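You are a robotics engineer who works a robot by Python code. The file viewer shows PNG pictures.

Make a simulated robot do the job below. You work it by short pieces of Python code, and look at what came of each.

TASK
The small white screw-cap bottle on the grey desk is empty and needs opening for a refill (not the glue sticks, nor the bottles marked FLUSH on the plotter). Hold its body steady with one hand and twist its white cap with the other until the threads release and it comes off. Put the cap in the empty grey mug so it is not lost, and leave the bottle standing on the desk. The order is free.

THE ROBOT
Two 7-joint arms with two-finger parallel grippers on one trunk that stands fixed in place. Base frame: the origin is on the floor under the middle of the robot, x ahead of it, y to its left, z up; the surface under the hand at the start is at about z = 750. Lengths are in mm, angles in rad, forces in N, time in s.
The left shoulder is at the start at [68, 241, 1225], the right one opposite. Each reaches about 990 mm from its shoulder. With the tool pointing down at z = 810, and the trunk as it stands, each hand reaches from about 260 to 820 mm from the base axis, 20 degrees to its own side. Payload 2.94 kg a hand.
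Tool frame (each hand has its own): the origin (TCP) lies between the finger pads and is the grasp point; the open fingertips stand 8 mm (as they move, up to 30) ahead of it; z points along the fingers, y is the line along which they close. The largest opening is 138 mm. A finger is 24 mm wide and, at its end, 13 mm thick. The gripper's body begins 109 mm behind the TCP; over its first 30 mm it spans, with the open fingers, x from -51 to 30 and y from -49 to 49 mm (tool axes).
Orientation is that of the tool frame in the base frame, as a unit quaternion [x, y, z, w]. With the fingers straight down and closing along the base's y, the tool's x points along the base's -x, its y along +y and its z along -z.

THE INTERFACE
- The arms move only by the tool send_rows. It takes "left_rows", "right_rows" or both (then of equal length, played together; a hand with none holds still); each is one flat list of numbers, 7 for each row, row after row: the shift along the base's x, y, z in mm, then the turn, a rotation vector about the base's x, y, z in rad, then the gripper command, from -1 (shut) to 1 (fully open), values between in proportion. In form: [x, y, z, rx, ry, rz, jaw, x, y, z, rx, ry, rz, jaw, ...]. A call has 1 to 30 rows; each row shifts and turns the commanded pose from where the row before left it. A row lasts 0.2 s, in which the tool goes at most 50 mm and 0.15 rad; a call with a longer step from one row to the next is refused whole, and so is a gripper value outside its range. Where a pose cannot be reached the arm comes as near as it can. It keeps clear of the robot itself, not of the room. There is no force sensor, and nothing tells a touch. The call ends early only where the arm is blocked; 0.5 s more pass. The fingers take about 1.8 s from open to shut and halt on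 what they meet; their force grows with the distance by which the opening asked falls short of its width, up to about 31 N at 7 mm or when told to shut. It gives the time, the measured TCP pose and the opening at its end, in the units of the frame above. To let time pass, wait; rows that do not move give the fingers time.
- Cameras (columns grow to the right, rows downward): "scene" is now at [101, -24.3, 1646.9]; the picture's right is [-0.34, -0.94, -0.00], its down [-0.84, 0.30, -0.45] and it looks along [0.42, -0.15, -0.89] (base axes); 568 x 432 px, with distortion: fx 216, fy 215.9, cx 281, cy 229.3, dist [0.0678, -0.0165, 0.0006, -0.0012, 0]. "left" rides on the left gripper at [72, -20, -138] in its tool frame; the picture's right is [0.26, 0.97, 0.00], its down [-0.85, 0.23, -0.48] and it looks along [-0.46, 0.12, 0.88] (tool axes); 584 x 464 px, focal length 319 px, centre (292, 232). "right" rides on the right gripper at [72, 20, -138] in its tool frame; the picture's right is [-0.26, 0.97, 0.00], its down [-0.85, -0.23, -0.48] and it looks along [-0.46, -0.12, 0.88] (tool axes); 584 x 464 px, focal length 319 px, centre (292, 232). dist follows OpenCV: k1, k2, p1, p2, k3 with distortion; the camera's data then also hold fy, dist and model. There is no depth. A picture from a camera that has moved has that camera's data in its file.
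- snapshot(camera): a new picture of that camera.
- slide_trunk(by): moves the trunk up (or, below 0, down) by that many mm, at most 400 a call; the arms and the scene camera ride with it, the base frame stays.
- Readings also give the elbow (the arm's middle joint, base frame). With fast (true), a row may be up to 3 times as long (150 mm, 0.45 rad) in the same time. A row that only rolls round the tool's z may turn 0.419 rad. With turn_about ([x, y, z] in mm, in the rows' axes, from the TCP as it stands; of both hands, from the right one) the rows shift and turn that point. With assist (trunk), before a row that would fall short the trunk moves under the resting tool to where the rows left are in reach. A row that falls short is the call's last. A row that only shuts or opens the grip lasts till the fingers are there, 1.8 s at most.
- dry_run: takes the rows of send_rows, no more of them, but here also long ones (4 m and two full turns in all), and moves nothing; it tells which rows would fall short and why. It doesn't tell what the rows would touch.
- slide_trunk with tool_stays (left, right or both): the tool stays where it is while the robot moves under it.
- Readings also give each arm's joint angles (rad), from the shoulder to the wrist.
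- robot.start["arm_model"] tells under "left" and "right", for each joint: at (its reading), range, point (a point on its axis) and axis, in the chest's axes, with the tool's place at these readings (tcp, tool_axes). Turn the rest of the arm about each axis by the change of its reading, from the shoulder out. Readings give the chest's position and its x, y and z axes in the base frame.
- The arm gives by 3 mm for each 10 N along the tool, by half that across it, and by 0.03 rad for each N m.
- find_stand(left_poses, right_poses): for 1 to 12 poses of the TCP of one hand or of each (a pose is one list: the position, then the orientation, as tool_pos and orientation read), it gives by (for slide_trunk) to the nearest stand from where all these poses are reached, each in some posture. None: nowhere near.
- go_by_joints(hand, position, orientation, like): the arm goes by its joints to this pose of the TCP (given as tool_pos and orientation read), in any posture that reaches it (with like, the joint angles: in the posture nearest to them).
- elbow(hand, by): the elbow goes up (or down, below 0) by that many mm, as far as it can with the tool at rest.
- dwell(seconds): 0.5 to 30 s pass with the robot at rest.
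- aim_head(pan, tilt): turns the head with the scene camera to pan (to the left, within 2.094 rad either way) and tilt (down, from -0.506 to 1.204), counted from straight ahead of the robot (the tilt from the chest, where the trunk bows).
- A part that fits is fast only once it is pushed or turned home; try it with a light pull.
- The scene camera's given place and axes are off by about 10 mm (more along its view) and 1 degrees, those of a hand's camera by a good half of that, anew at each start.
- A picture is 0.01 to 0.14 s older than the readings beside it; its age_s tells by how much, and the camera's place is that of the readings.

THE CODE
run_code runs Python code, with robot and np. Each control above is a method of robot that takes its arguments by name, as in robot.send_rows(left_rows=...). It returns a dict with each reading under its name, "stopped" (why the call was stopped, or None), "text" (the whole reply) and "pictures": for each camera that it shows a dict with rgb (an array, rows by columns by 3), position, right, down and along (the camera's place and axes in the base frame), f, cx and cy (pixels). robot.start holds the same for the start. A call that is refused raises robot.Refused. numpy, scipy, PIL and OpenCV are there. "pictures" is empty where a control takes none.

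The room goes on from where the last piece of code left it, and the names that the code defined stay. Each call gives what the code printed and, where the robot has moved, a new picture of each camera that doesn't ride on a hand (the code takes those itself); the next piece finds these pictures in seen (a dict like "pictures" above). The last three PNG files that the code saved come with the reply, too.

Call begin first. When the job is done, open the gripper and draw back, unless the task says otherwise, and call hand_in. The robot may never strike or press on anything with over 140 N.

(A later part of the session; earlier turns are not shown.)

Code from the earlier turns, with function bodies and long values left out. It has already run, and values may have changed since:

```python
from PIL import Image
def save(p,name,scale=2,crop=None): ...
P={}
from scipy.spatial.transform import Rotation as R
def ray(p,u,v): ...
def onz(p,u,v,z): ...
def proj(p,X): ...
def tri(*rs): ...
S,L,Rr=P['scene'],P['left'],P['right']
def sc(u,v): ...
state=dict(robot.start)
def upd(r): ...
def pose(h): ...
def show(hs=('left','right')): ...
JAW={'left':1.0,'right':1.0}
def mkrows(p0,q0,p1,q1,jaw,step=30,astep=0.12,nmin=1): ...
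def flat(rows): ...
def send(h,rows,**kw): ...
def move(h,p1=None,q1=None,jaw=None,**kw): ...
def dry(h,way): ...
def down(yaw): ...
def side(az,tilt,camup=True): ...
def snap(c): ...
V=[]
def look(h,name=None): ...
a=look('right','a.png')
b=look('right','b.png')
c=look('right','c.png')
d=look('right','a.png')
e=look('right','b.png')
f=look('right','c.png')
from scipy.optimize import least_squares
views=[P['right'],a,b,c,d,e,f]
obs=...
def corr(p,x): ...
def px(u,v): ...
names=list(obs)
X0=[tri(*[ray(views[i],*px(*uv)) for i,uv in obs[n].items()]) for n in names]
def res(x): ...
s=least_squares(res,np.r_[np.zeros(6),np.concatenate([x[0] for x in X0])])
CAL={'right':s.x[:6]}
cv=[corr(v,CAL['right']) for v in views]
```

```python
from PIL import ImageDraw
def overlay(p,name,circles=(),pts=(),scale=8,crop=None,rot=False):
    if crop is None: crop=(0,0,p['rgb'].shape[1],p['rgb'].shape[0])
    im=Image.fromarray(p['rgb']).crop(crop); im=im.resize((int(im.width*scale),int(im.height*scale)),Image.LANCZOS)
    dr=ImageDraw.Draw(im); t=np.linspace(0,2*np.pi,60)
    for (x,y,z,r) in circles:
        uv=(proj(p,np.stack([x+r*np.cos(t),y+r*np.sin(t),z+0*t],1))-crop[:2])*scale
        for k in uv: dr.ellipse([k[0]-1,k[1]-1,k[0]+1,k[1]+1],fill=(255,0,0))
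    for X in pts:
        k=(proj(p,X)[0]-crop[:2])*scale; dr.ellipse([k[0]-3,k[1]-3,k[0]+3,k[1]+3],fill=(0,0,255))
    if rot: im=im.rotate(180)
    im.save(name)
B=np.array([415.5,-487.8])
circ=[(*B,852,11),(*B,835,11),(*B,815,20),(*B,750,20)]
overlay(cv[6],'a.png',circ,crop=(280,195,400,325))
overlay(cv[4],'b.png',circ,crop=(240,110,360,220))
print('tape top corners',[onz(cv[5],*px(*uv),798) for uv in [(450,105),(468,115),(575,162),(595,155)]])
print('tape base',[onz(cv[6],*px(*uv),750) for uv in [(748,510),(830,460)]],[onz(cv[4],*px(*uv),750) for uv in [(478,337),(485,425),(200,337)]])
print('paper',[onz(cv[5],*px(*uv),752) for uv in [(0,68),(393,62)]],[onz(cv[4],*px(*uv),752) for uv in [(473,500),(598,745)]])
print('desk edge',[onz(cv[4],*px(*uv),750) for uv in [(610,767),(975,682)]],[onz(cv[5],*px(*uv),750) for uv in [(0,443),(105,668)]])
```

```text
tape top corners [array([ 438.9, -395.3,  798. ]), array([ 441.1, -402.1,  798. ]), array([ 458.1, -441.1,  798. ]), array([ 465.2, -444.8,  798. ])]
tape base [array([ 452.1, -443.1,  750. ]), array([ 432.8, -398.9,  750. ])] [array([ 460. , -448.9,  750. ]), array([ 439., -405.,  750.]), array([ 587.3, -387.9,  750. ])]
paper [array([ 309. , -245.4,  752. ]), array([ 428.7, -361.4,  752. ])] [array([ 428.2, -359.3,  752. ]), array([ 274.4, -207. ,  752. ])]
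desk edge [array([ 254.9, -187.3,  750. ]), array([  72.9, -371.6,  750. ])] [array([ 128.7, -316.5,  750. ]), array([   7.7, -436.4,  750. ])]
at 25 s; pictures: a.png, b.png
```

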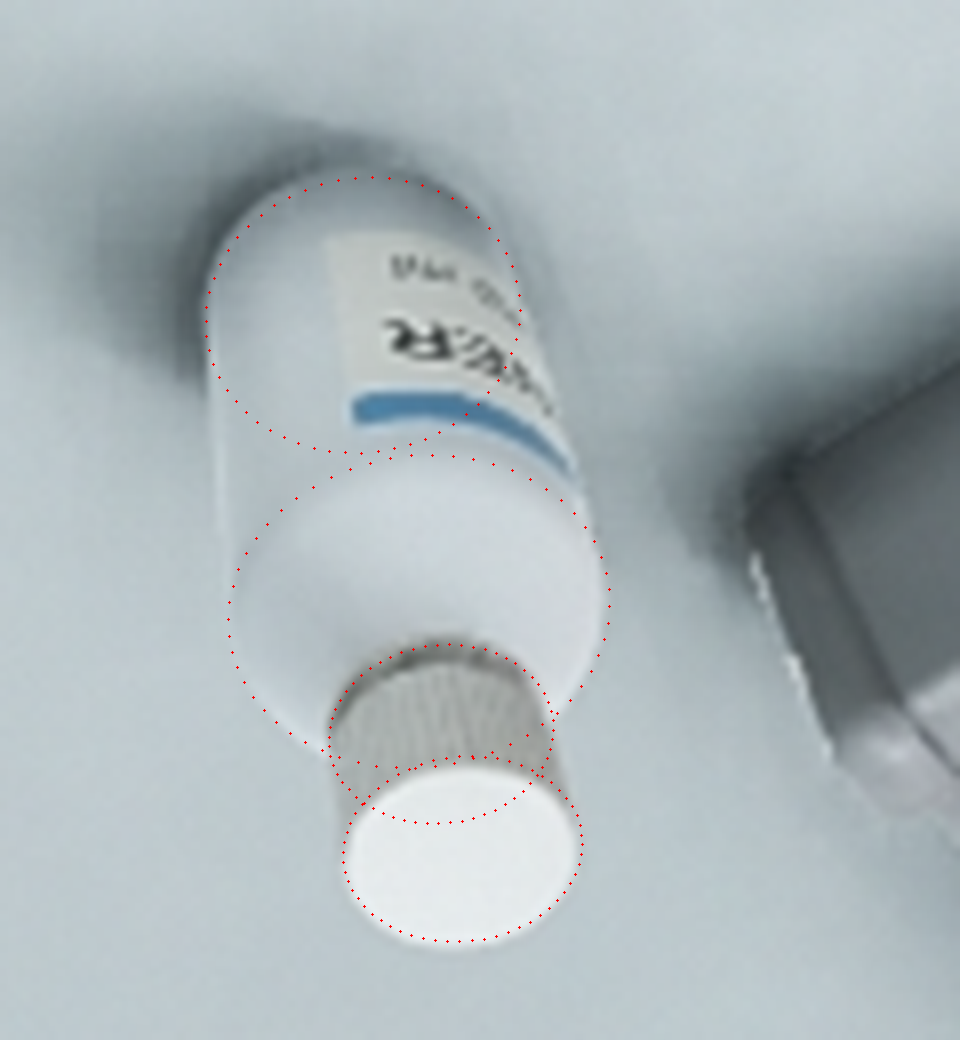

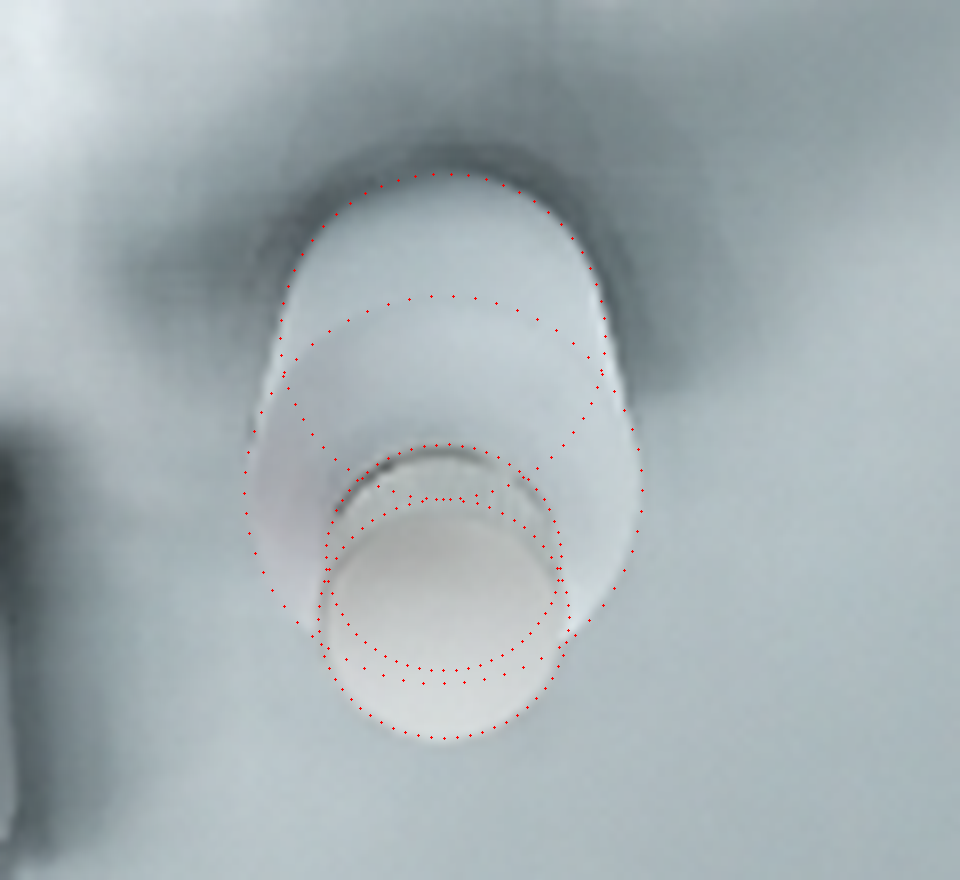

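```python
move('right',[380,-500,1050],down(0))
r=upd(robot.aim_head(pan=0.9,tilt=0.9)); s1=snap('scene'); save(s1,'a.png')
r=upd(robot.aim_head(pan=-1.3,tilt=0.9)); s2=snap('scene'); save(s2,'b.png')
r=upd(robot.aim_head(pan=-0.7,tilt=1.0))
print('plotter corner',tri(ray(S,347/2,490/2),ray(L,968/2,407/2)))
print('mug rim',[onz(L,*px(334,313),z) for z in (830,845,860)],[onz(S,*sc(437,310),z) for z in (830,845,860)])
print('red marker',tri(ray(S,*sc(267,320)),ray(L,532/2,396/2)))
show()
```

```text
plotter corner (array([637.2, 312.6, 734.5]), [np.float64(14.998080091297897), np.float64(14.998080091298078)])
mug rim [array([ 682.1, -242.4,  830. ]), array([ 676.7, -237.8,  845. ]), array([ 671.2, -233.2,  860. ])] [array([ 663.9, -255.4,  830. ]), array([ 653.5, -251.1,  845. ]), array([ 643.2, -246.9,  860. ])]
red marker (array([696.6, -93.8, 848.5]), [np.float64(9.18556592471584), np.float64(9.18556592471603)])
left [ 582.2  -77.9 1164.4] q [0.0, 1.0, 0.001, 0.0] w 138.0 j [1.726, 0.36, -0.845, 1.41, 1.602, -2.011, 1.428] el [440.3, 215.5, 1275.3]
right [ 380.2 -502.1 1047.6] q [-0.004, 1.0, -0.001, -0.002] w 137.9 j [0.365, 2.264, -0.414, 2.241, 2.103, -1.141, 0.407] el [48.0, -543.8, 1433.3]
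t 32.2 stopped None chest [25.3, -0.8, 1203.7]
at 32 s; pictures: scene, a.png, b.png
```

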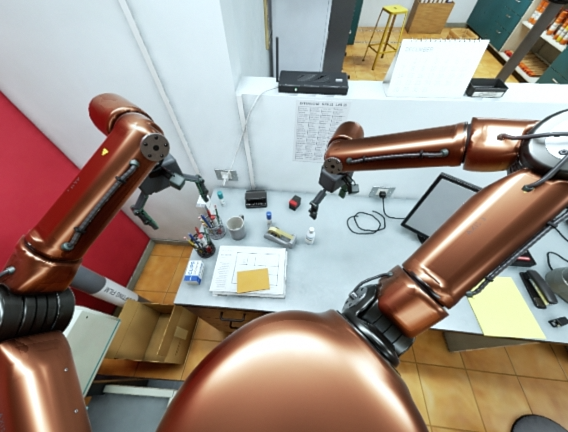

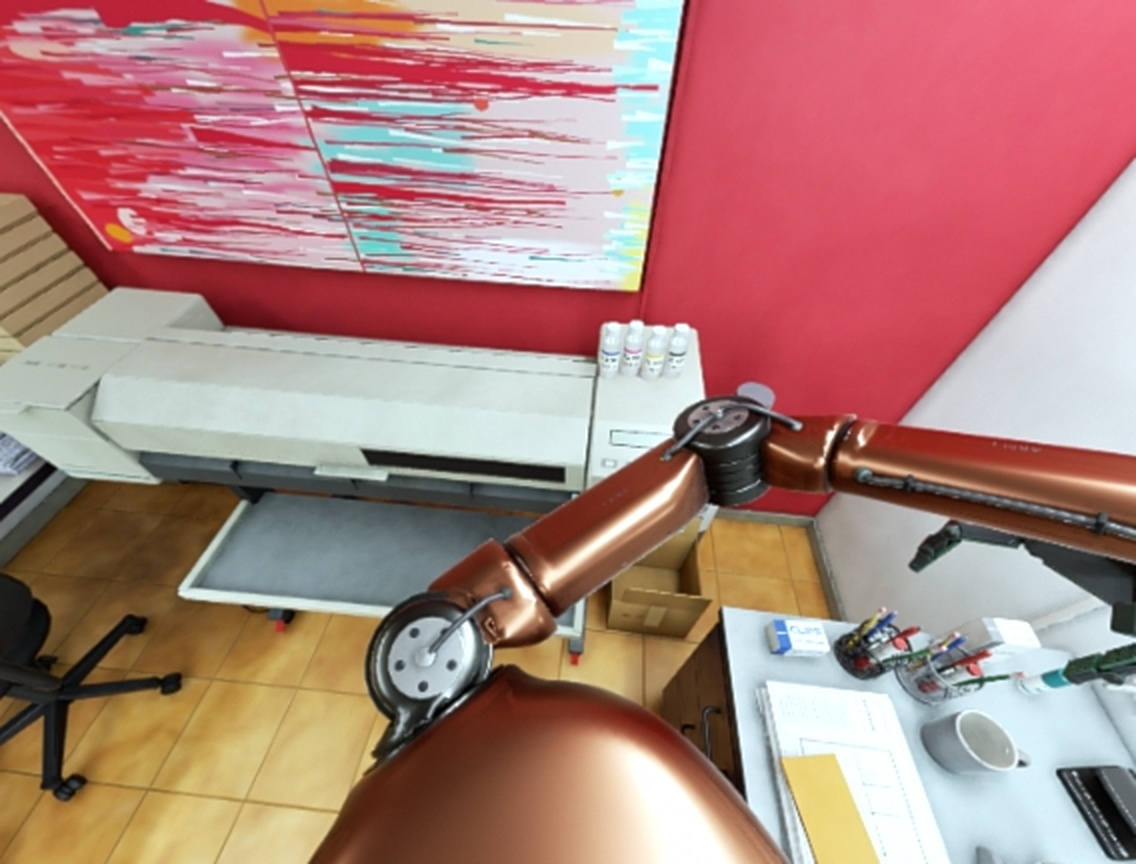

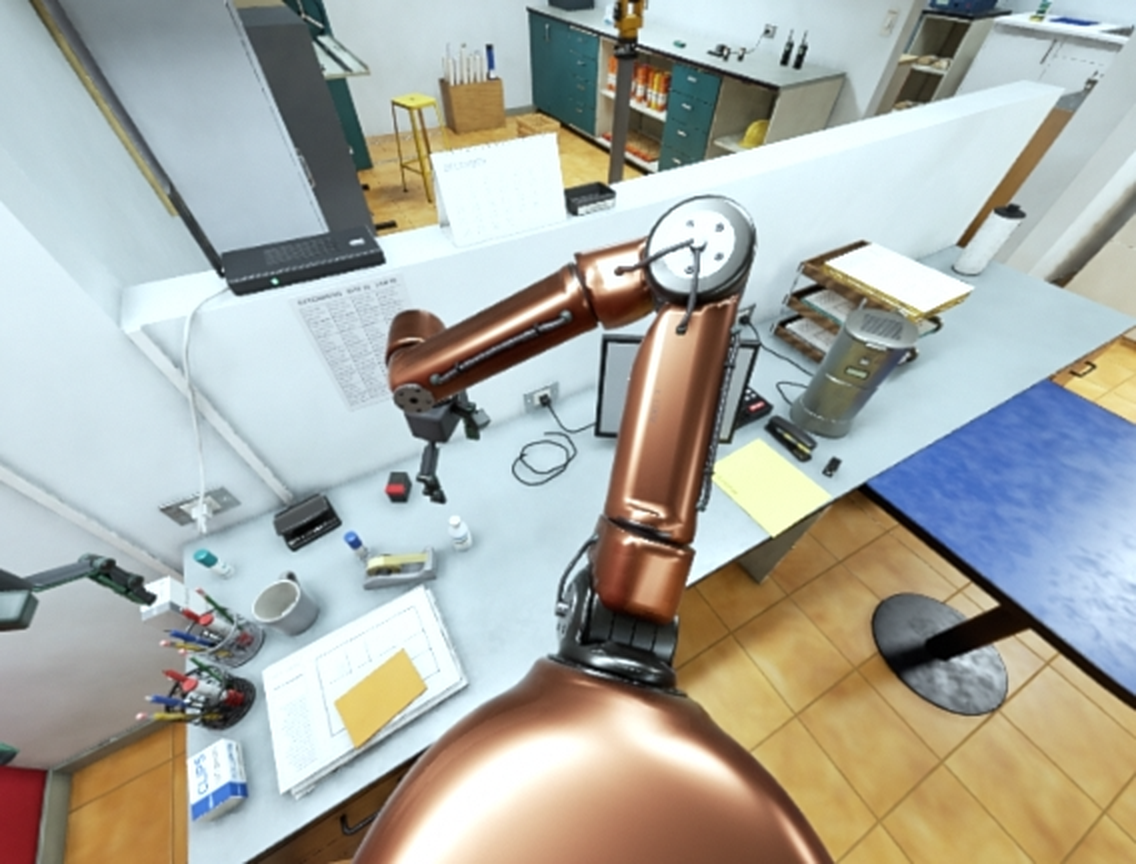

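```python
AM=robot.start['arm_model']
def fk(h,j,cp=None,ca=None):
    m=AM[h]; cp=np.array(state['chest position'] if cp is None else cp,float); ca=np.array(state['chest axes'] if ca is None else ca,float).T
    Rm=np.eye(3);t=np.zeros(3);pts=[]
    for i in range(7):
        ax=np.array(m['axis'][i]);ax/=np.linalg.norm(ax);p=np.array(m['point'][i])
        pts.append(cp+ca@(Rm@p+t))
        Ri=R.from_rotvec(ax*(j[i]-m['at'][i])).as_matrix()
        t=Rm@(p-Ri@p)+t; Rm=Rm@Ri
    return cp+ca@(Rm@np.array(m['tcp'])+t),R.from_matrix(ca@Rm@np.array(m['tool_axes']).T),np.array(pts)
for h in('left','right'):
    p,q,pts=fk(h,state[h+'_joint angles']);print(p,q.as_quat().round(3).tolist());print(pts)
def ik(h,p,q,j0,cp=None,ca=None,w=0.5):
    rg=np.array(AM[h]['range'])
    def f(j):
        pp,qq,_=fk(h,j,cp,ca);return np.r_[pp-p,300*(qq*q.inv()).as_rotvec(),w*(j-j0)]
    s=least_squares(f,np.clip(j0,rg[:,0]+.02,rg[:,1]-.02),bounds=(rg[:,0]+.01,rg[:,1]-.01))
    return s.x,np.linalg.norm(s.fun[:6])
print('plotter',[onz(s1,u/2,v/2,z) for z in (850,950) for u,v in [(713,510),(590,490),(150,450)]])
print('monitor',tri(ray(s2,603/2,336/2),ray(S,1103/2,405/2)))
for dz in (-100,-200,-300):
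  for az,tilt in((-45,20),(-55,20),(-65,20),(-55,30)):
    cp=np.array(state['chest position'])+[0,0,dz]
    j,e_=ik('left',np.r_[B,790],side(az,tilt),np.array([1.5,0,-0.8,0.8,0,0,0]),cp)
    print(dz,az,tilt,j.round(2).tolist(),round(e_,1),fk('left',j,cp)[2][[3,5]].round().tolist())
```

```text
[ 580.8  -78.2 1165. ] [-0.001, 1.0, 0.0, -0.0]
[[  44.9  174.7 1202.4]
 [  68.1  241.2 1225. ]
 [ 179.8  242.5 1235.7]
 [ 439.8  216.8 1274. ]
 [ 485.5  122.7 1322. ]
 [ 580.9  -78.4 1421.9]
 [ 580.9  -78.3 1367. ]]
[ 378.9 -502.3 1047.5] [-0.002, 1.0, -0.002, -0.002]
[[  44.9 -175.2 1202.4]
 [  52.7 -248.7 1203.2]
 [  42.2 -335.9 1273.2]
 [  49.  -544.3 1435.1]
 [ 158.1 -526.6 1403.2]
 [ 379.7 -501.4 1304.5]
 [ 379.6 -501.6 1249.5]]
plotter [array([657.5, 254.8, 850. ]), array([481.9, 460.5, 850. ]), array([-246.4, 1188.4,  850. ]), array([587.4, 231.6, 950. ]), array([433.4, 411.9, 950. ]), array([-205.2, 1050.3,  950. ])]
monitor (array([ 172.5, -792.4, 1149.1]), [np.float64(2.302076798445879), np.float64(2.30207679844553)])
-100 -45 20 [1.6, -0.39, -1.94, 1.21, 0.07, -1.05, -1.05] 0.0 [[332.0, -7.0, 1024.0], [245.0, -317.0, 878.0]]
-100 -55 20 [1.71, -0.32, -2.03, 1.26, -0.04, -0.87, -0.89] 0.0 [[351.0, 3.0, 1060.0], [277.0, -290.0, 878.0]]
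-100 -65 20 [1.69, -0.24, -2.02, 1.23, -0.26, -0.66, -0.82] 0.0 [[370.0, 27.0, 1059.0], [313.0, -269.0, 878.0]]
-100 -55 30 [1.98, -0.35, -2.09, 1.3, 0.26, -0.7, -0.81] 0.0 [[332.0, -26.0, 1133.0], [288.0, -305.0, 918.0]]
-200 -45 20 [2.01, -0.3, -1.88, 1.42, 0.32, -1.06, -0.92] 0.0 [[336.0, -22.0, 1052.0], [245.0, -317.0, 878.0]]
-200 -55 20 [2.02, -0.22, -1.94, 1.46, 0.14, -0.87, -0.84] 0.0 [[353.0, -1.0, 1067.0], [277.0, -290.0, 878.0]]
-200 -65 20 [1.98, -0.15, -1.97, 1.43, -0.09, -0.67, -0.76] 0.0 [[372.0, 24.0, 1066.0], [313.0, -269.0, 878.0]]
-200 -55 30 [2.29, -0.24, -2.02, 1.46, 0.39, -0.63, -0.73] 0.0 [[310.0, -27.0, 1138.0], [288.0, -305.0, 918.0]]
-300 -45 20 [2.24, -0.18, -1.77, 1.54, 0.49, -1.02, -0.95] 0.0 [[326.0, -11.0, 1040.0], [245.0, -317.0, 878.0]]
-300 -55 20 [2.28, -0.11, -1.87, 1.57, 0.3, -0.8, -0.81] 0.0 [[332.0, 8.0, 1064.0], [277.0, -290.0, 878.0]]
-300 -65 20 [2.24, -0.05, -1.92, 1.54, 0.04, -0.6, -0.69] 0.0 [[349.0, 29.0, 1064.0], [313.0, -269.0, 878.0]]
-300 -55 30 [2.64, -0.16, -2.07, 1.52, 0.43, -0.41, -0.49] 0.0 [[242.0, -27.0, 1135.0], [288.0, -305.0, 918.0]]
at 32 s; pictures: none, as the robot has not moved
```

```python
move('right',[400,-610,1130],down(0))
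qL=side(-50,22)
pw=np.array([370,-330,1120.])
jl=np.array(state['left_joint angles'])
jw,e_=ik('left',pw,qL,np.array([2.0,-0.2,-1.9,1.46,0.2,-0.9,-0.85]));print(jw.round(2).tolist(),e_)
for t in np.linspace(0,1,9):
    p,q,pts=fk('left',jl+(jw-jl)*t);print(p,pts[3],pts[5])
show()
```

```text
[2.25, 0.2, -1.78, 2.18, 0.34, -1.17, -0.86] 0.0009532649354212992
[ 582.3  -77.7 1164.9] [ 440.9  216.8 1273.7] [ 582.3  -78.1 1421.8]
[ 592.8 -114.3 1172.4] [ 436.7  201.1 1292.4] [ 528.9 -121.1 1421.1]
[ 595.5 -153.8 1184.1] [ 431.   185.8 1310.6] [ 473.5 -156.3 1410.2]
[ 586.9 -196.1 1196.1] [ 424.   171.2 1328.4] [ 418.6 -182.  1389.7]
[ 565.  -239.2 1203.6] [ 415.7  157.1 1345.7] [ 366.4 -197.1 1361.1]
[ 529.5 -279.  1201.9] [ 406.2  143.8 1362.4] [ 318.8 -201.  1326.7]
[ 482.5 -310.8 1187.7] [ 395.5  131.  1378.6] [ 277.6 -193.6 1289. ]
[ 427.8 -329.3 1159.9] [ 383.8  119.  1394.2] [ 243.5 -175.3 1251.2]
[ 370. -330. 1120.] [ 371.1  107.6 1409.3] [ 216.9 -147.5 1216.1]
left [ 582.3  -78.  1164.4] q [0.0, 1.0, 0.001, 0.0] w 138.0 j [1.728, 0.36, -0.845, 1.408, 1.602, -2.012, 1.428] el [439.6, 218.3, 1274.1]
right [ 402.5 -606.  1131.2] q [0.001, 1.0, -0.001, -0.002] w 137.9 j [0.393, 2.234, -0.386, 1.845, 2.192, -1.408, 0.105] el [50.0, -549.3, 1425.7]
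t 34.4 stopped None chest [26.5, -0.5, 1202.9]
at 34 s; pictures: scene
```

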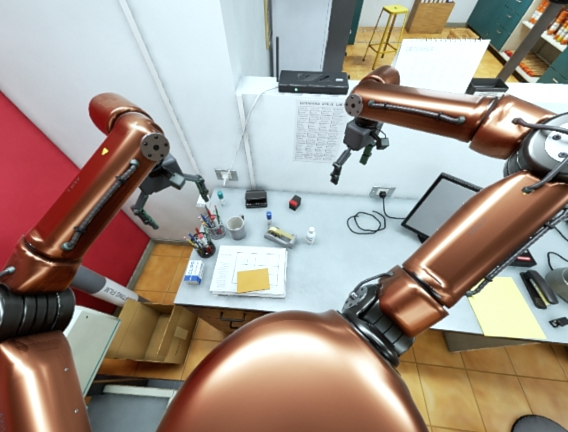

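```python
pw=np.array([440,-370,1130.])
jw,e_=ik('left',pw,qL,np.array([2.0,-0.2,-1.9,1.46,0.2,-0.9,-0.85]))
r=upd(robot.go_by_joints(hand='left',position=pw.tolist(),orientation=qL.as_quat().tolist(),like=jw.tolist()));show()
r=upd(robot.slide_trunk(by=-100));print(r['text'])
save(snap('scene'),'a.png'); look('left','b.png')
```

```text
left [ 439.8 -370.1 1129.3] q [0.751, -0.352, 0.506, 0.237] w 138.0 j [2.225, 0.202, -1.813, 1.951, 0.342, -0.953, -0.927] el [371.1, 110.5, 1402.3]
right [ 402.1 -606.3 1131.2] q [0.001, 1.0, 0.0, -0.002] w 137.9 j [0.394, 2.236, -0.387, 1.845, 2.194, -1.41, 0.103] el [50.0, -549.3, 1425.7]
t 38.7 stopped None chest [26.4, -0.7, 1202.5]
t: 40.6
left_tool_pos: [440.2, -370.5, 1031.3]
left_orientation: [0.751, -0.352, 0.506, 0.236]
left_grip_width: 138.0
left_joint angles: [2.142, 0.201, -1.677, 2.0, 0.367, -1.114, -1.114]
left_elbow: [424.0, 115.4, 1255.0]
right_tool_pos: [400.0, -607.9, 1033.6]
right_orientation: [0.001, 1.0, 0.0, -0.001]
right_grip_width: 137.9
right_joint angles: [0.719, 2.278, -0.635, 1.922, 2.182, -1.414, 0.098]
right_elbow: [47.2, -549.2, 1325.3]
trunk travel left (down, up): [-275.0, 459.0]
chest position: [50.7, -0.6, 1105.2]
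chest axes: [[0.9899, 0.0, -0.1417], [0.0001, 1.0, 0.0006], [0.1417, -0.0006, 0.9899]]
head pan, tilt: [-0.7, 1.002]
at 41 s; pictures: scene, a.png, b.png
```

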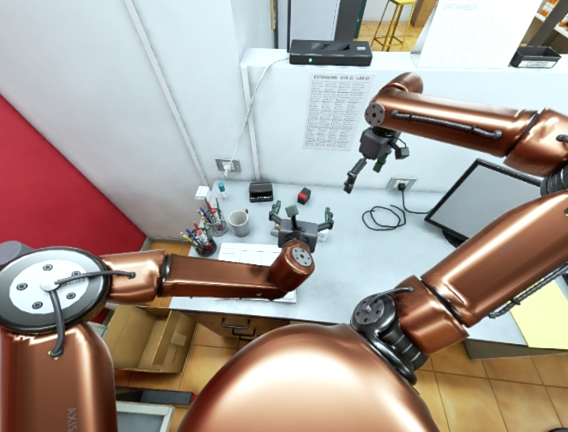

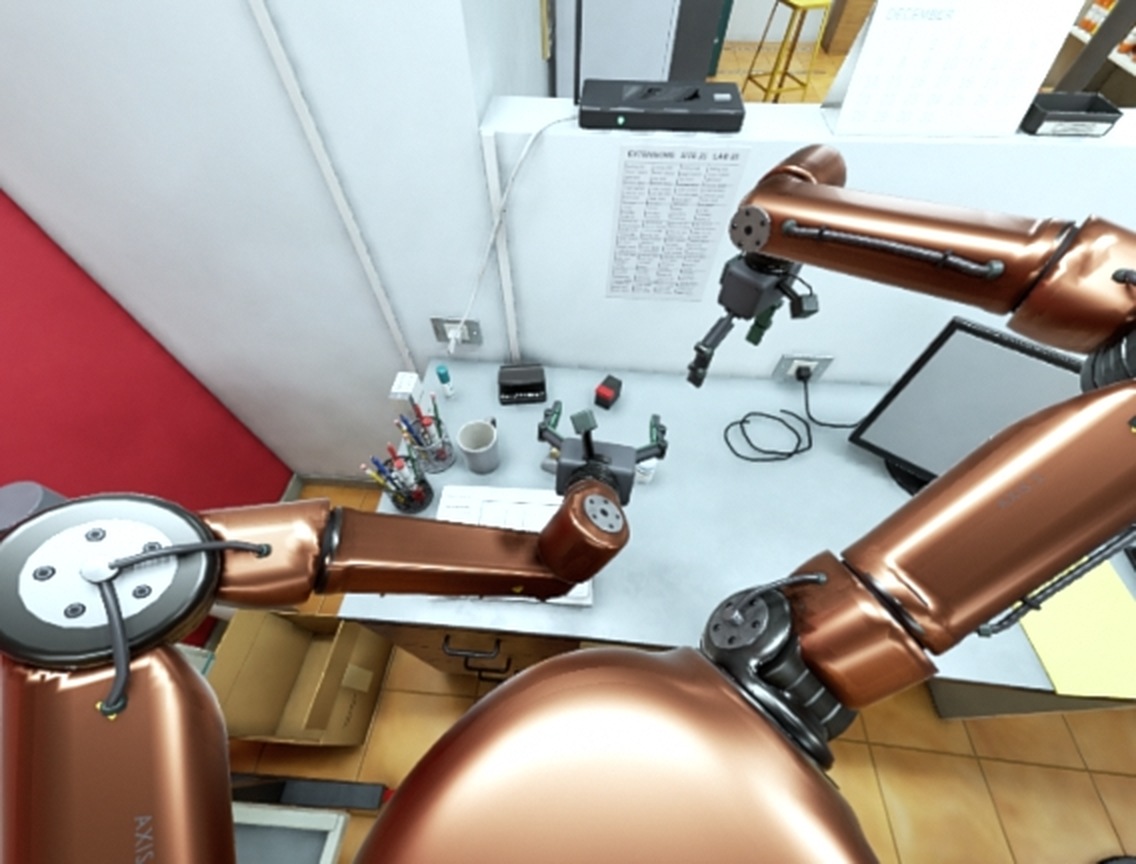

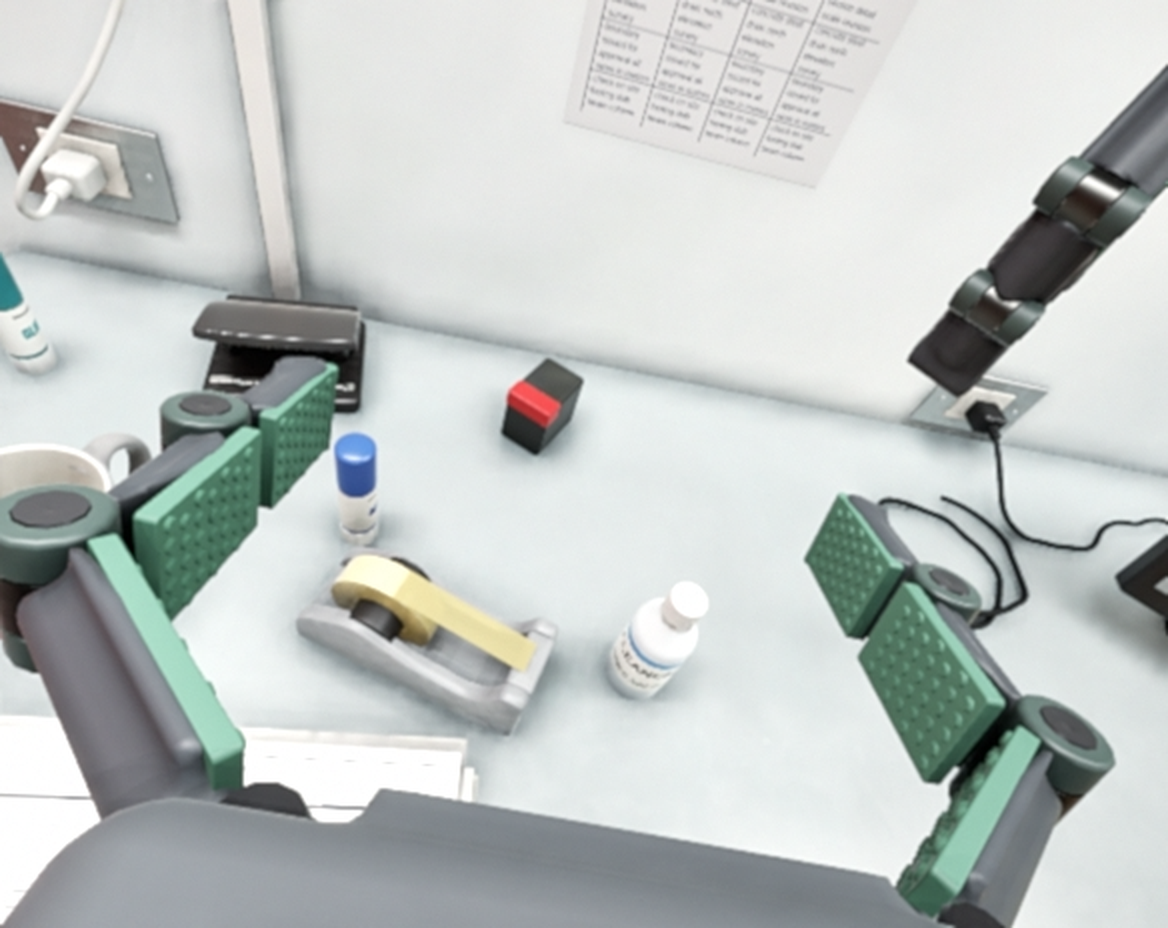

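```python
r=upd(robot.slide_trunk(by=-100));show()
zL=qL.apply([0,0,1])
G=np.r_[B,788]
print(dry('left',[(G-90*zL+[0,0,60],qL),(G-90*zL,qL),(G,qL)])['text'])
print(dry('right',[(np.r_[B,930],down(0)),(np.r_[B,850],down(0))])['text'])
look('left','b.png')
```

```text
left [ 439.7 -370.6  930. ] q [0.749, -0.352, 0.509, 0.237] w 138.0 j [2.15, 0.171, -1.583, 2.059, 0.375, -1.283, -1.216] el [472.2, 101.5, 1112.5]
right [ 399.3 -607.8  932.6] q [0.001, 1.0, 0.0, -0.001] w 137.9 j [0.923, 2.424, -0.794, 2.0, 2.241, -1.361, 0.026] el [55.1, -525.9, 1243.8]
t 42.6 stopped None chest [88.1, -0.1, 1001.8]
left hand would fall short: row 3 (row 3: the arm would meet the other arm; short by 26.0 mm and 0.0 rad; another posture of the arm reaches the last pose; with assist the robot looks for a place from which the rows are in reach)
every row is in reach
at 43 s; pictures: scene, b.png
```

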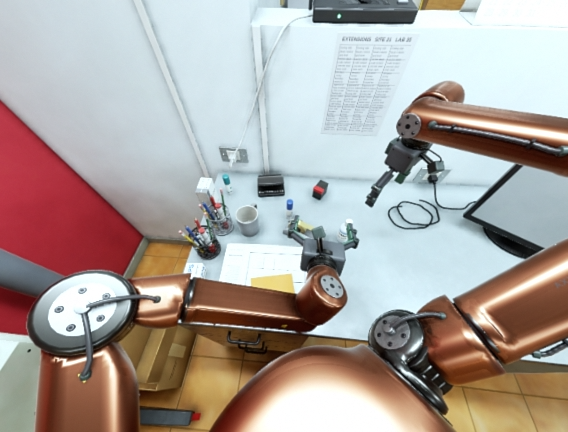

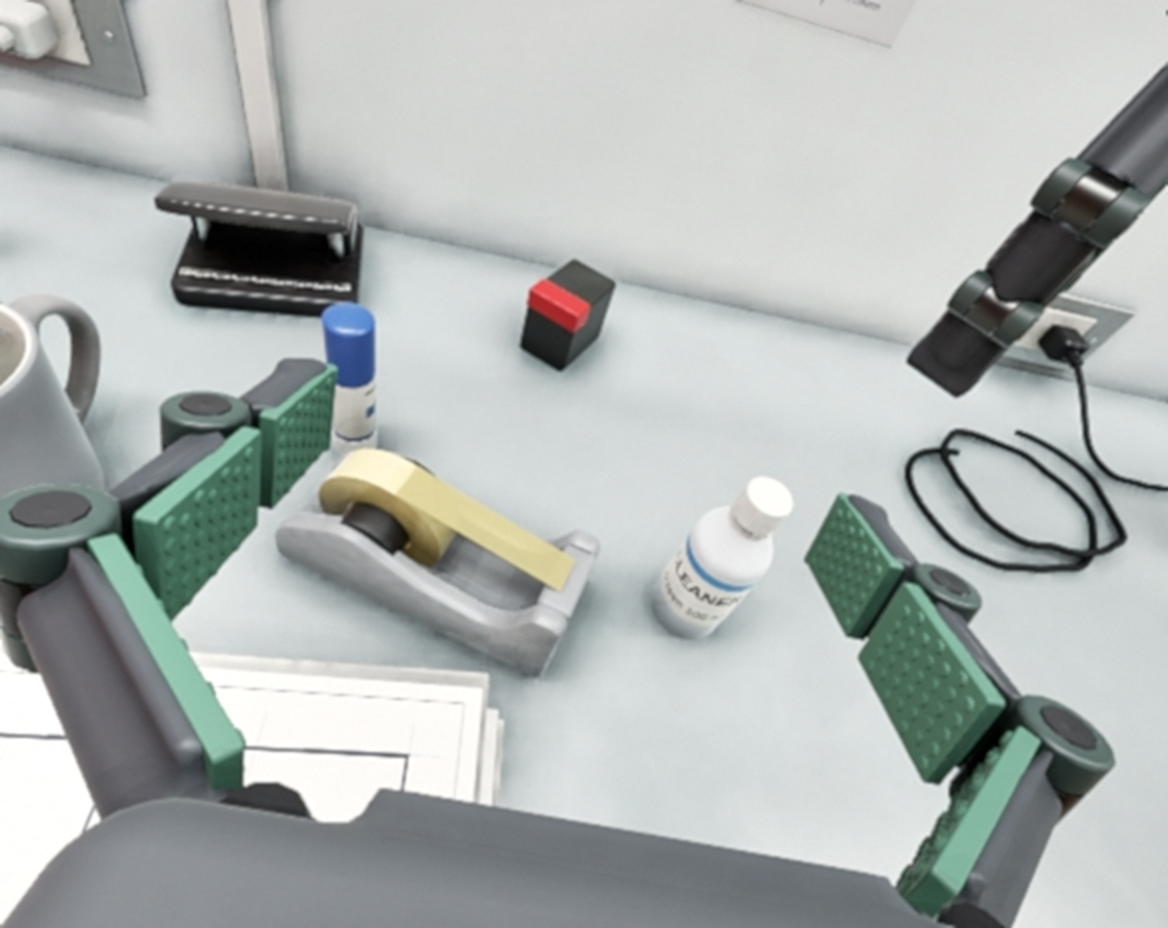

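```python
for az in(-45,-50,-55,-60):
  for tilt in(15,22):
    q=side(az,tilt);z=q.apply([0,0,1])
    print(az,tilt,dry('left',[(G-40*z+[0,0,110],q),(G-40*z+[0,0,20],q),(G-10*z,q)])['text'][:130])
r=upd(robot.send_rows(left_rows=[0,0,0,0,0,0,-0.42],right_rows=[0,0,0,0,0,0,-0.68]));JAW.update(left=-.42,right=-.68);show()
l3=look('left','a.png'); r3=look('right','b.png')
```

```text
-45 15 left hand would fall short: row 3 (row 3: the arm would meet the other arm; short by 15.0 mm and 0.017 rad; another posture of the
-45 22 every row is in reach
-50 15 every row is in reach
-50 22 every row is in reach
-55 15 every row is in reach
-55 22 every row is in reach
-60 15 every row is in reach
-60 22 every row is in reach
left [ 440.8 -370.6  930.9] q [0.75, -0.352, 0.508, 0.236] w 39.6 j [2.15, 0.171, -1.581, 2.058, 0.38, -1.281, -1.22] el [472.2, 101.5, 1112.5]
right [ 401.1 -607.5  931.7] q [0.001, 1.0, 0.0, 0.0] w 22.4 j [0.923, 2.424, -0.798, 2.002, 2.239, -1.356, 0.028] el [55.1, -525.9, 1243.8]
t 44.3 stopped None chest [88.6, -0.2, 1001.6]
at 44 s; pictures: scene, a.png, b.png
```

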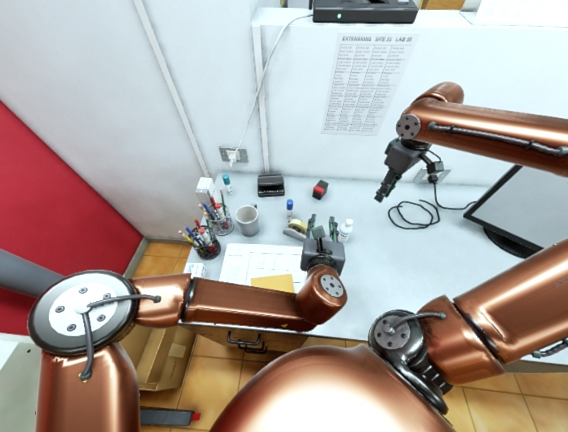

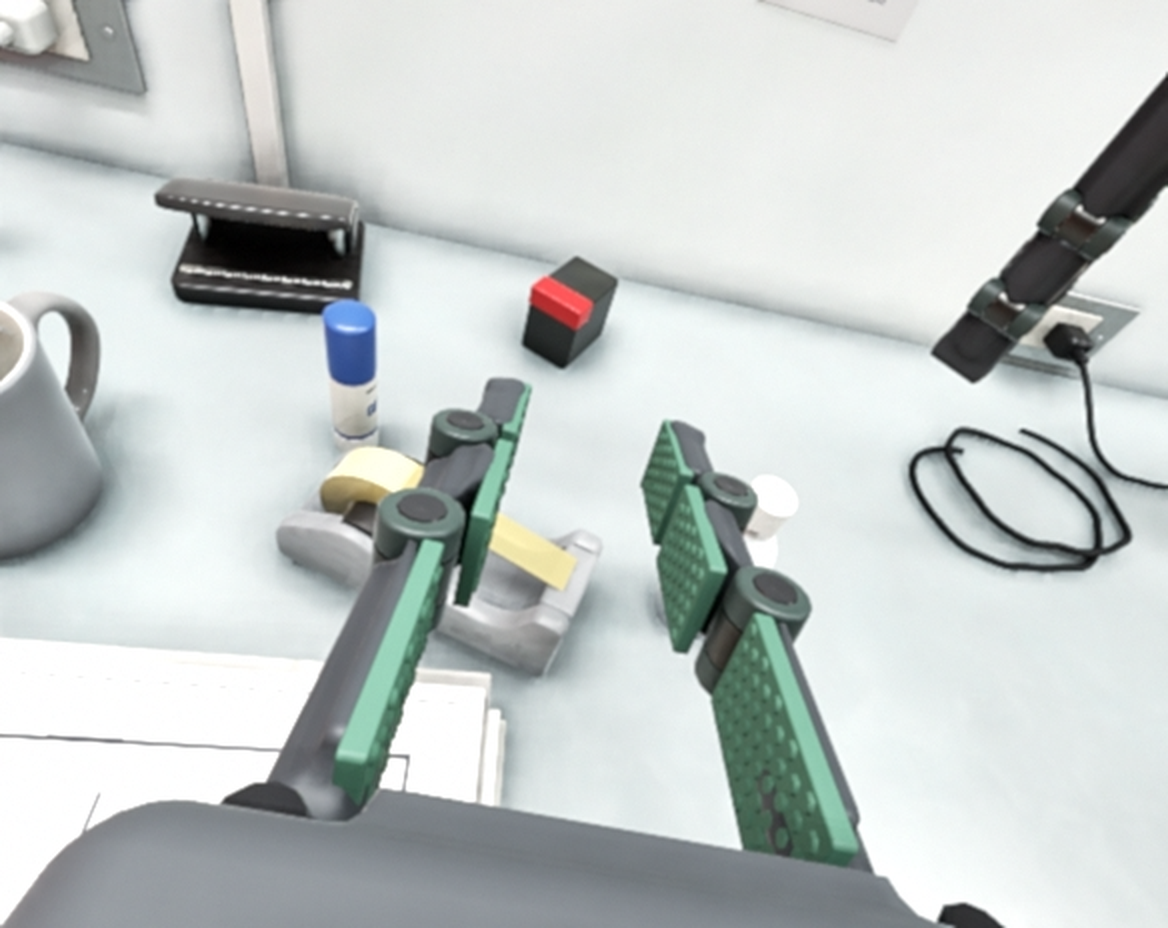

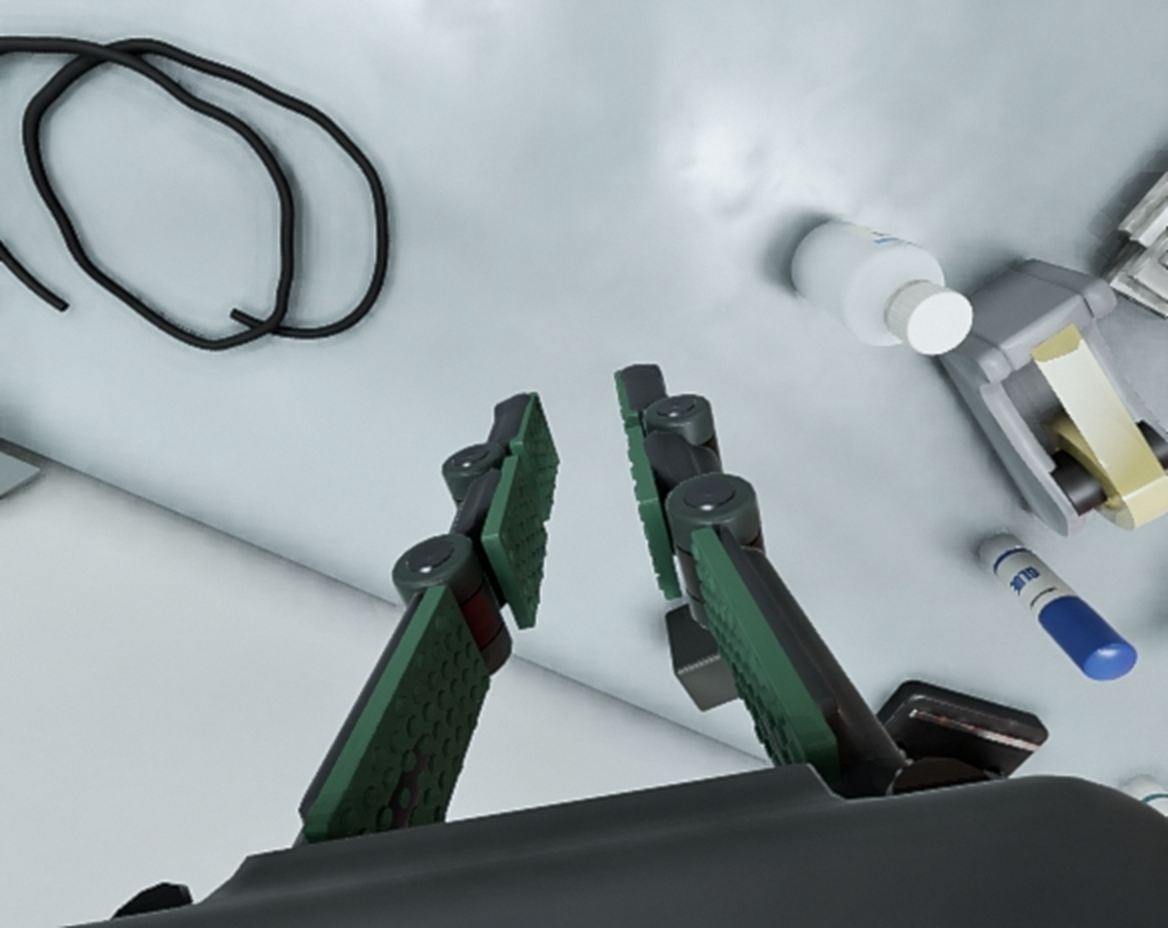

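```python
def intool(p,uv,axis,val):
    o,d=ray(p,*px(*uv));pt,qt=p['tool'];o=qt.inv().apply(o-pt);d=qt.inv().apply(d)
    return o+d*(val-o[axis])/d[axis]
cr=corr(r3,CAL['right'])
for uv in [(537,393),(559,459),(523,447),(519,457),(497,535),(531,627),(545,525)]:
    print(uv,intool(cr,uv,1,-11.2),intool(r3,uv,1,-11.2))
print('open')
for uv in [(326,474),(362,543),(270,540),(314,616),(255,561),(163,680),(230,762),(302,636)]:
    print(uv,intool(cv[1],uv,1,-69),intool(views[1],uv,1,-69))
for uv in [(850,344),(854,428),(916,388),(917,485),(936,402),(1052,485),(1030,600),(933,500)]:
    print(uv,intool(cv[1],uv,1,69),intool(views[1],uv,1,69))
l1,l2=V[-4],V[-3]
K={n:s.x[6+3*j:9+3*j] for j,n in enumerate(names)}
print(proj(cr,K['cap'])*2,proj(cr,K['cable'])*2,proj(cr,K['tape1'])*2)
for l in(l1,l2):
    print([ (n,(proj(l,K[n])[0]*2).round().tolist()) for n in('cap','tape1','tape2','frame','cable')])
```

```text
(537, 393) [ 15.1 -11.2  27.5] [ 10.8 -11.2  28.8]
(559, 459) [ -6.9 -11.2  29.4] [-11.  -11.2  29.3]
(523, 447) [ 16.8 -11.2  -8.8] [ 13.1 -11.2  -8.6]
(519, 457) [ 17.6 -11.2 -15.3] [ 14.  -11.2 -15.2]
(497, 535) [ 19.6 -11.2 -47.1] [ 16.5 -11.2 -47.7]
(531, 627) [ -0.2 -11.2 -48. ] [ -3.1 -11.2 -49.4]
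(545, 525) [ -1.5 -11.2 -13.1] [ -5.  -11.2 -13.9]
open
(326, 474) [ 12.3 -69.   14.6] [  9.5 -69.   13.6]
(362, 543) [-11.  -69.   14.9] [-13.7 -69.   13.3]
(270, 540) [ 13.6 -69.  -18.1] [ 11.3 -69.  -19.4]
(314, 616) [ -8.5 -69.  -18.4] [-10.8 -69.  -20.3]
(255, 561) [ 13.4 -69.  -25.6] [ 11.2 -69.  -27. ]
(163, 680) [ 13.6 -69.  -58.6] [ 11.8 -69.  -60.2]
(230, 762) [ -8.  -69.  -58.1] [ -9.7 -69.  -60.1]
(302, 636) [ -8.3 -69.  -25.4] [-10.5 -69.  -27.2]
(850, 344) [13.1 69.  15.1] [10.2 69.  11.1]
(854, 428) [-10.6  69.   16.5] [-13.7  69.   12.9]
(916, 388) [ 15.3  69.  -19.9] [ 12.7  69.  -23.3]
(917, 485) [ -7.1  69.  -19.4] [ -9.8  69.  -22.6]
(936, 402) [ 15.7  69.  -27.8] [ 13.1  69.  -31.1]
(1052, 485) [ 16.9  69.  -60.1] [ 14.6  69.  -63. ]
(1030, 600) [ -5.7  69.  -57.5] [ -8.2  69.  -60.3]
(933, 500) [ -6.5  69.  -26.4] [ -9.2  69.  -29.5]
[[942.  323.8]] [[233.9 312.3]] [[1033.2  352.1]]
[('cap', [686.0, 598.0]), ('tape1', [532.0, 644.0]), ('tape2', [519.0, 672.0]), ('frame', [399.0, 812.0]), ('cable', [882.0, 511.0])]
[('cap', [769.0, 494.0]), ('tape1', [571.0, 558.0]), ('tape2', [556.0, 590.0]), ('frame', [405.0, 760.0]), ('cable', [956.0, 443.0])]
at 44 s; pictures: none, as the robot has not moved
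```

```python
views=[P['right'],a,b,c,d,e,f,r3,l1,l2]; hands=['right']*8+['left']*2
obs['cap'].update({7:(940,323),8:(688,600),9:(770,497)})
obs['tape1'].update({7:(1033,354),8:(535,644),9:(574,560)})
obs['tape2'].update({7:(1074,325),8:(523,670),9:(561,590)})
obs['frame'].update({9:(407,755)})
obs['cable'].update({7:(233,314),9:(958,452)})
# finger corners (open): unknown half width hw, y, z's ; symmetric
fr=[((326,474),1,-1,0),((362,543),-1,-1,0),((270,540),1,-1,1),((314,616),-1,-1,1),((255,561),1,-1,2),((302,636),-1,-1,2),((163,680),1,-1,3),((230,762),-1,-1,3),
    ((850,344),1,1,0),((854,428),-1,1,0),((916,388),1,1,1),((917,485),-1,1,1),((936,402),1,1,2),((933,500),-1,1,2),((1052,485),1,1,3),((1030,600),-1,1,3)]
fl=[((336,368),1,-1,0),((332,446),-1,-1,0),((274,418),1,-1,1),((270,504),-1,-1,1),((843,495),1,1,0),((806,557),-1,1,0),((893,567),1,1,1),((849,634),-1,1,1),((908,586),1,1,2),((860,655),-1,1,2),((987,704),1,1,3),((925,778),-1,1,3)]
def res2(x):
    r=[];cal={'right':x[:6],'left':x[6:12]};g=x[12:18]
    for j,n in enumerate(names):
        for i,uv in obs[n].items():
            r+=list(proj(corr(views[i],cal[hands[i]]),x[18+3*j:21+3*j])[0]-px(*uv))
    for v,h,ff in((a,'right',fr),(l2,'left',fl)):
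        cc=corr(v,cal[h]);pt,qt=v['tool']
        for uv,sx,sy,k in ff:
            r+=list(0.5*(proj(cc,pt+qt.apply([sx*g[0],sy*g[1],g[2+k]]))[0]-px(*uv)))
    return np.r_[r,x[:3]/5*0.7,x[3:6]/0.01*0.7,x[6:9]/5*0.7,x[9:12]/0.01*0.7,(g[1]-69.5)/1]
s2_=least_squares(res2,np.r_[s.x[:6],np.zeros(6),11.5,69,8,-22,-28,-60,s.x[6:]])
x=s2_.x;print(x[:3],np.degrees(x[3:6]).round(2).tolist(),x[6:9],np.degrees(x[9:12]).round(2).tolist(),x[12:18],np.sqrt(np.mean(s2_.fun**2)))
for j,n in enumerate(names):print(n,x[18+3*j:21+3*j])
CAL={'right':x[:6],'left':x[6:12]}
cr=corr(r3,CAL['right'])
for uv in [(537,393),(559,459),(523,447),(519,457),(497,535),(531,627),(545,525)]:
    print(uv,intool(cr,uv,1,-11.2))
cl=corr(l3,CAL['left'])
for uv in [(666,421),(642,484),(683,478),(655,542),(689,487),(708,570),(674,648)]:
    print(uv,intool(cl,uv,1,19.8))
print('knuckles',[intool(cl,uv,0,14) for uv in [(431,430),(380,515),(755,495),(810,600)]])
```

```text
[ 0.3 -0.2 -7.6] [0.13, 0.86, -0.21] [ 8.1 -1.9 -5.9] [0.32, 0.29, -0.27] [ 11.3  71.5   9.7 -23.6 -30.7 -64. ] 0.7102978129853164
cap [ 415.7 -487.9  860.5]
frame [ 440.5 -320.7  790.7]
cross [ 398.6 -283.1  790.7]
cable [ 360.9 -783.2  755.7]
tape1 [ 460.6 -425.   807.1]
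tape2 [ 452.8 -408.5  806.9]
pad [ 418. -240.  790.]
(537, 393) [ 14.1 -11.2  20.2]
(559, 459) [ -7.6 -11.2  21.5]
(523, 447) [ 15.7 -11.2 -16.5]
(519, 457) [ 16.5 -11.2 -23. ]
(497, 535) [ 18.3 -11.2 -55.1]
(531, 627) [ -1.3 -11.2 -56.3]
(545, 525) [ -2.5 -11.2 -21.1]
(666, 421) [12.8 19.8 25.4]
(642, 484) [-9.7 19.8 26.3]
(683, 478) [ 13.8  19.8 -10.1]
(655, 542) [-7.  19.8 -8.2]
(689, 487) [ 15.3  19.8 -16.9]
(708, 570) [ 14.   19.8 -46.3]
(674, 648) [ -6.   19.8 -47.1]
knuckles [array([ 14. , -39.9, -17.5]), array([ 14. , -41.1, -52.5]), array([ 14. ,  38.4, -10. ]), array([ 14. ,  40.3, -48.4])]
at 44 s; pictures: none, as the robot has not moved
```

```python
B=np.array([415.6,-487.9]); G=np.r_[B,790]
move('left',jaw=-0.10)
move('left',G-50*zL+[0,0,110],qL,step=20)
move('left',G-48*zL+[0,0,45],qL,step=12);show()
l4=look('left'); cl=corr(l4,CAL['left'])
circ=[(*B,856,11),(*B,839,11),(*B,818,20),(*B,750,20)]
overlay(cl,'a.png',circ,scale=2)
save(snap('scene'),'b.png',5,(250,160,430,320))
```

```text
left [ 389.  -452.3  853.4] q [0.752, -0.351, 0.505, 0.237] w 61.7 j [2.131, -0.141, -1.662, 1.782, 0.33, -1.29, -1.133] el [429.6, 9.2, 1056.7]
right [ 401.  -607.6  931.9] q [0.001, 1.0, 0.0, 0.0] w 21.8 j [0.923, 2.426, -0.798, 2.0, 2.241, -1.356, 0.026] el [55.1, -525.9, 1243.8]
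t 48.4 stopped None chest [88.6, -1.1, 1001.5]
at 48 s; pictures: scene, a.png, b.png
```

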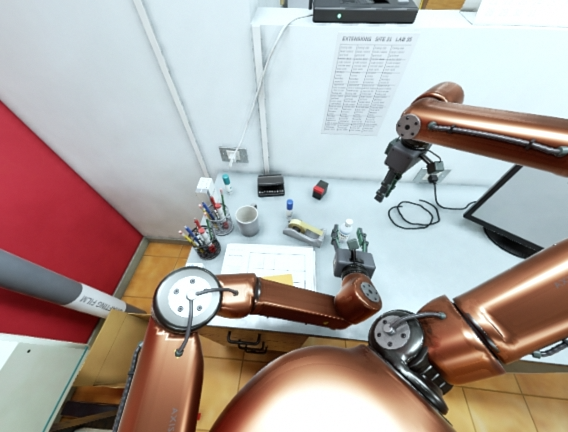

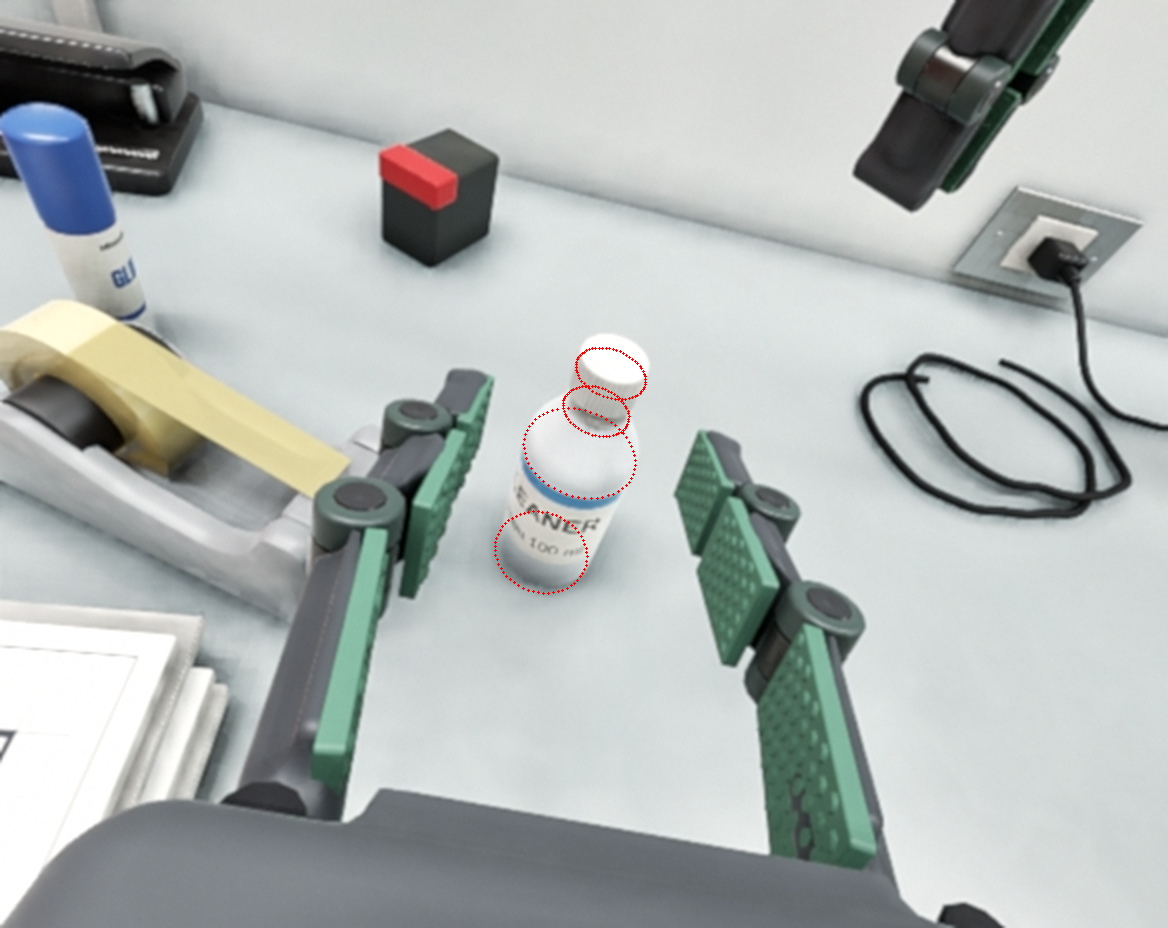

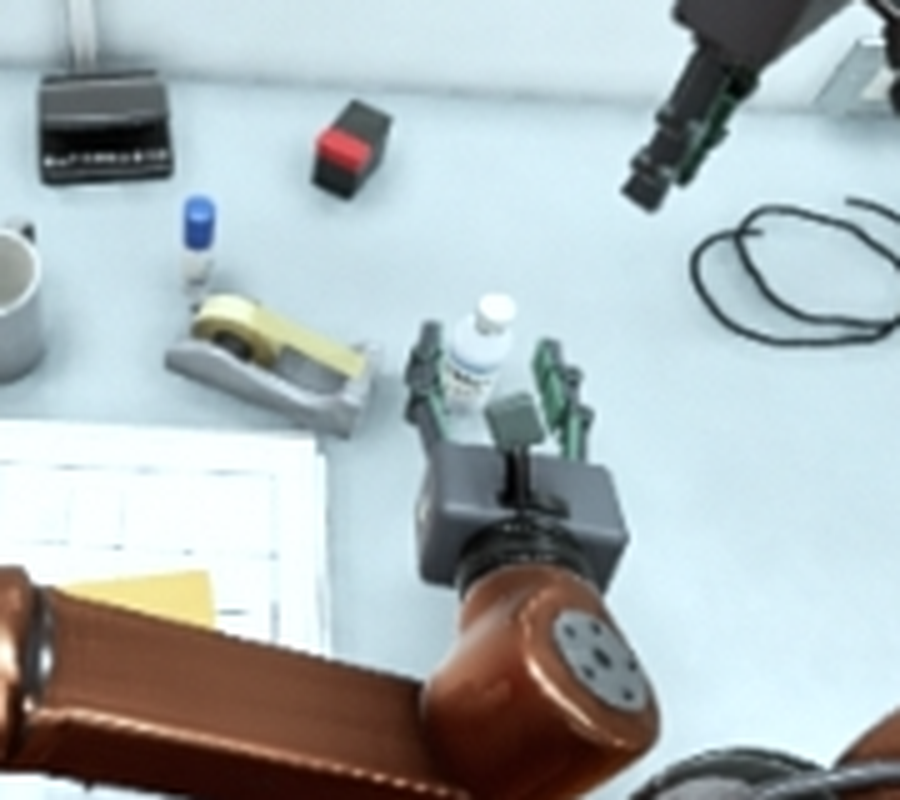

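```python
G=np.r_[B,792]
move('left',G-28*zL+[0,0,16],qL,step=8);show(['left'])
l5=look('left','a.png')
move('left',G-7*zL,qL,step=6);show(['left'])
l6=look('left'); cl=corr(l6,CAL['left'])
circ=[(*B,860,11),(*B,843,11),(*B,822,20),(*B,752,20)]
overlay(cl,'b.png',circ,scale=2)
r4=look('right','c.png')
```

```text
left [ 399.  -468.3  819.6] q [0.751, -0.351, 0.506, 0.238] w 61.7 j [2.089, -0.192, -1.721, 1.682, 0.286, -1.237, -1.112] el [424.7, 1.2, 1035.1]
t 49.8 stopped None chest [88.6, -1.3, 1001.5]
left [ 411.6 -484.3  793.1] q [0.749, -0.352, 0.51, 0.235] w 61.7 j [2.056, -0.239, -1.773, 1.578, 0.253, -1.185, -1.1] el [416.8, -11.0, 1019.3]
t 51.4 stopped None chest [88.6, -1.2, 1001.5]
at 51 s; pictures: scene, a.png, b.png, c.png
```

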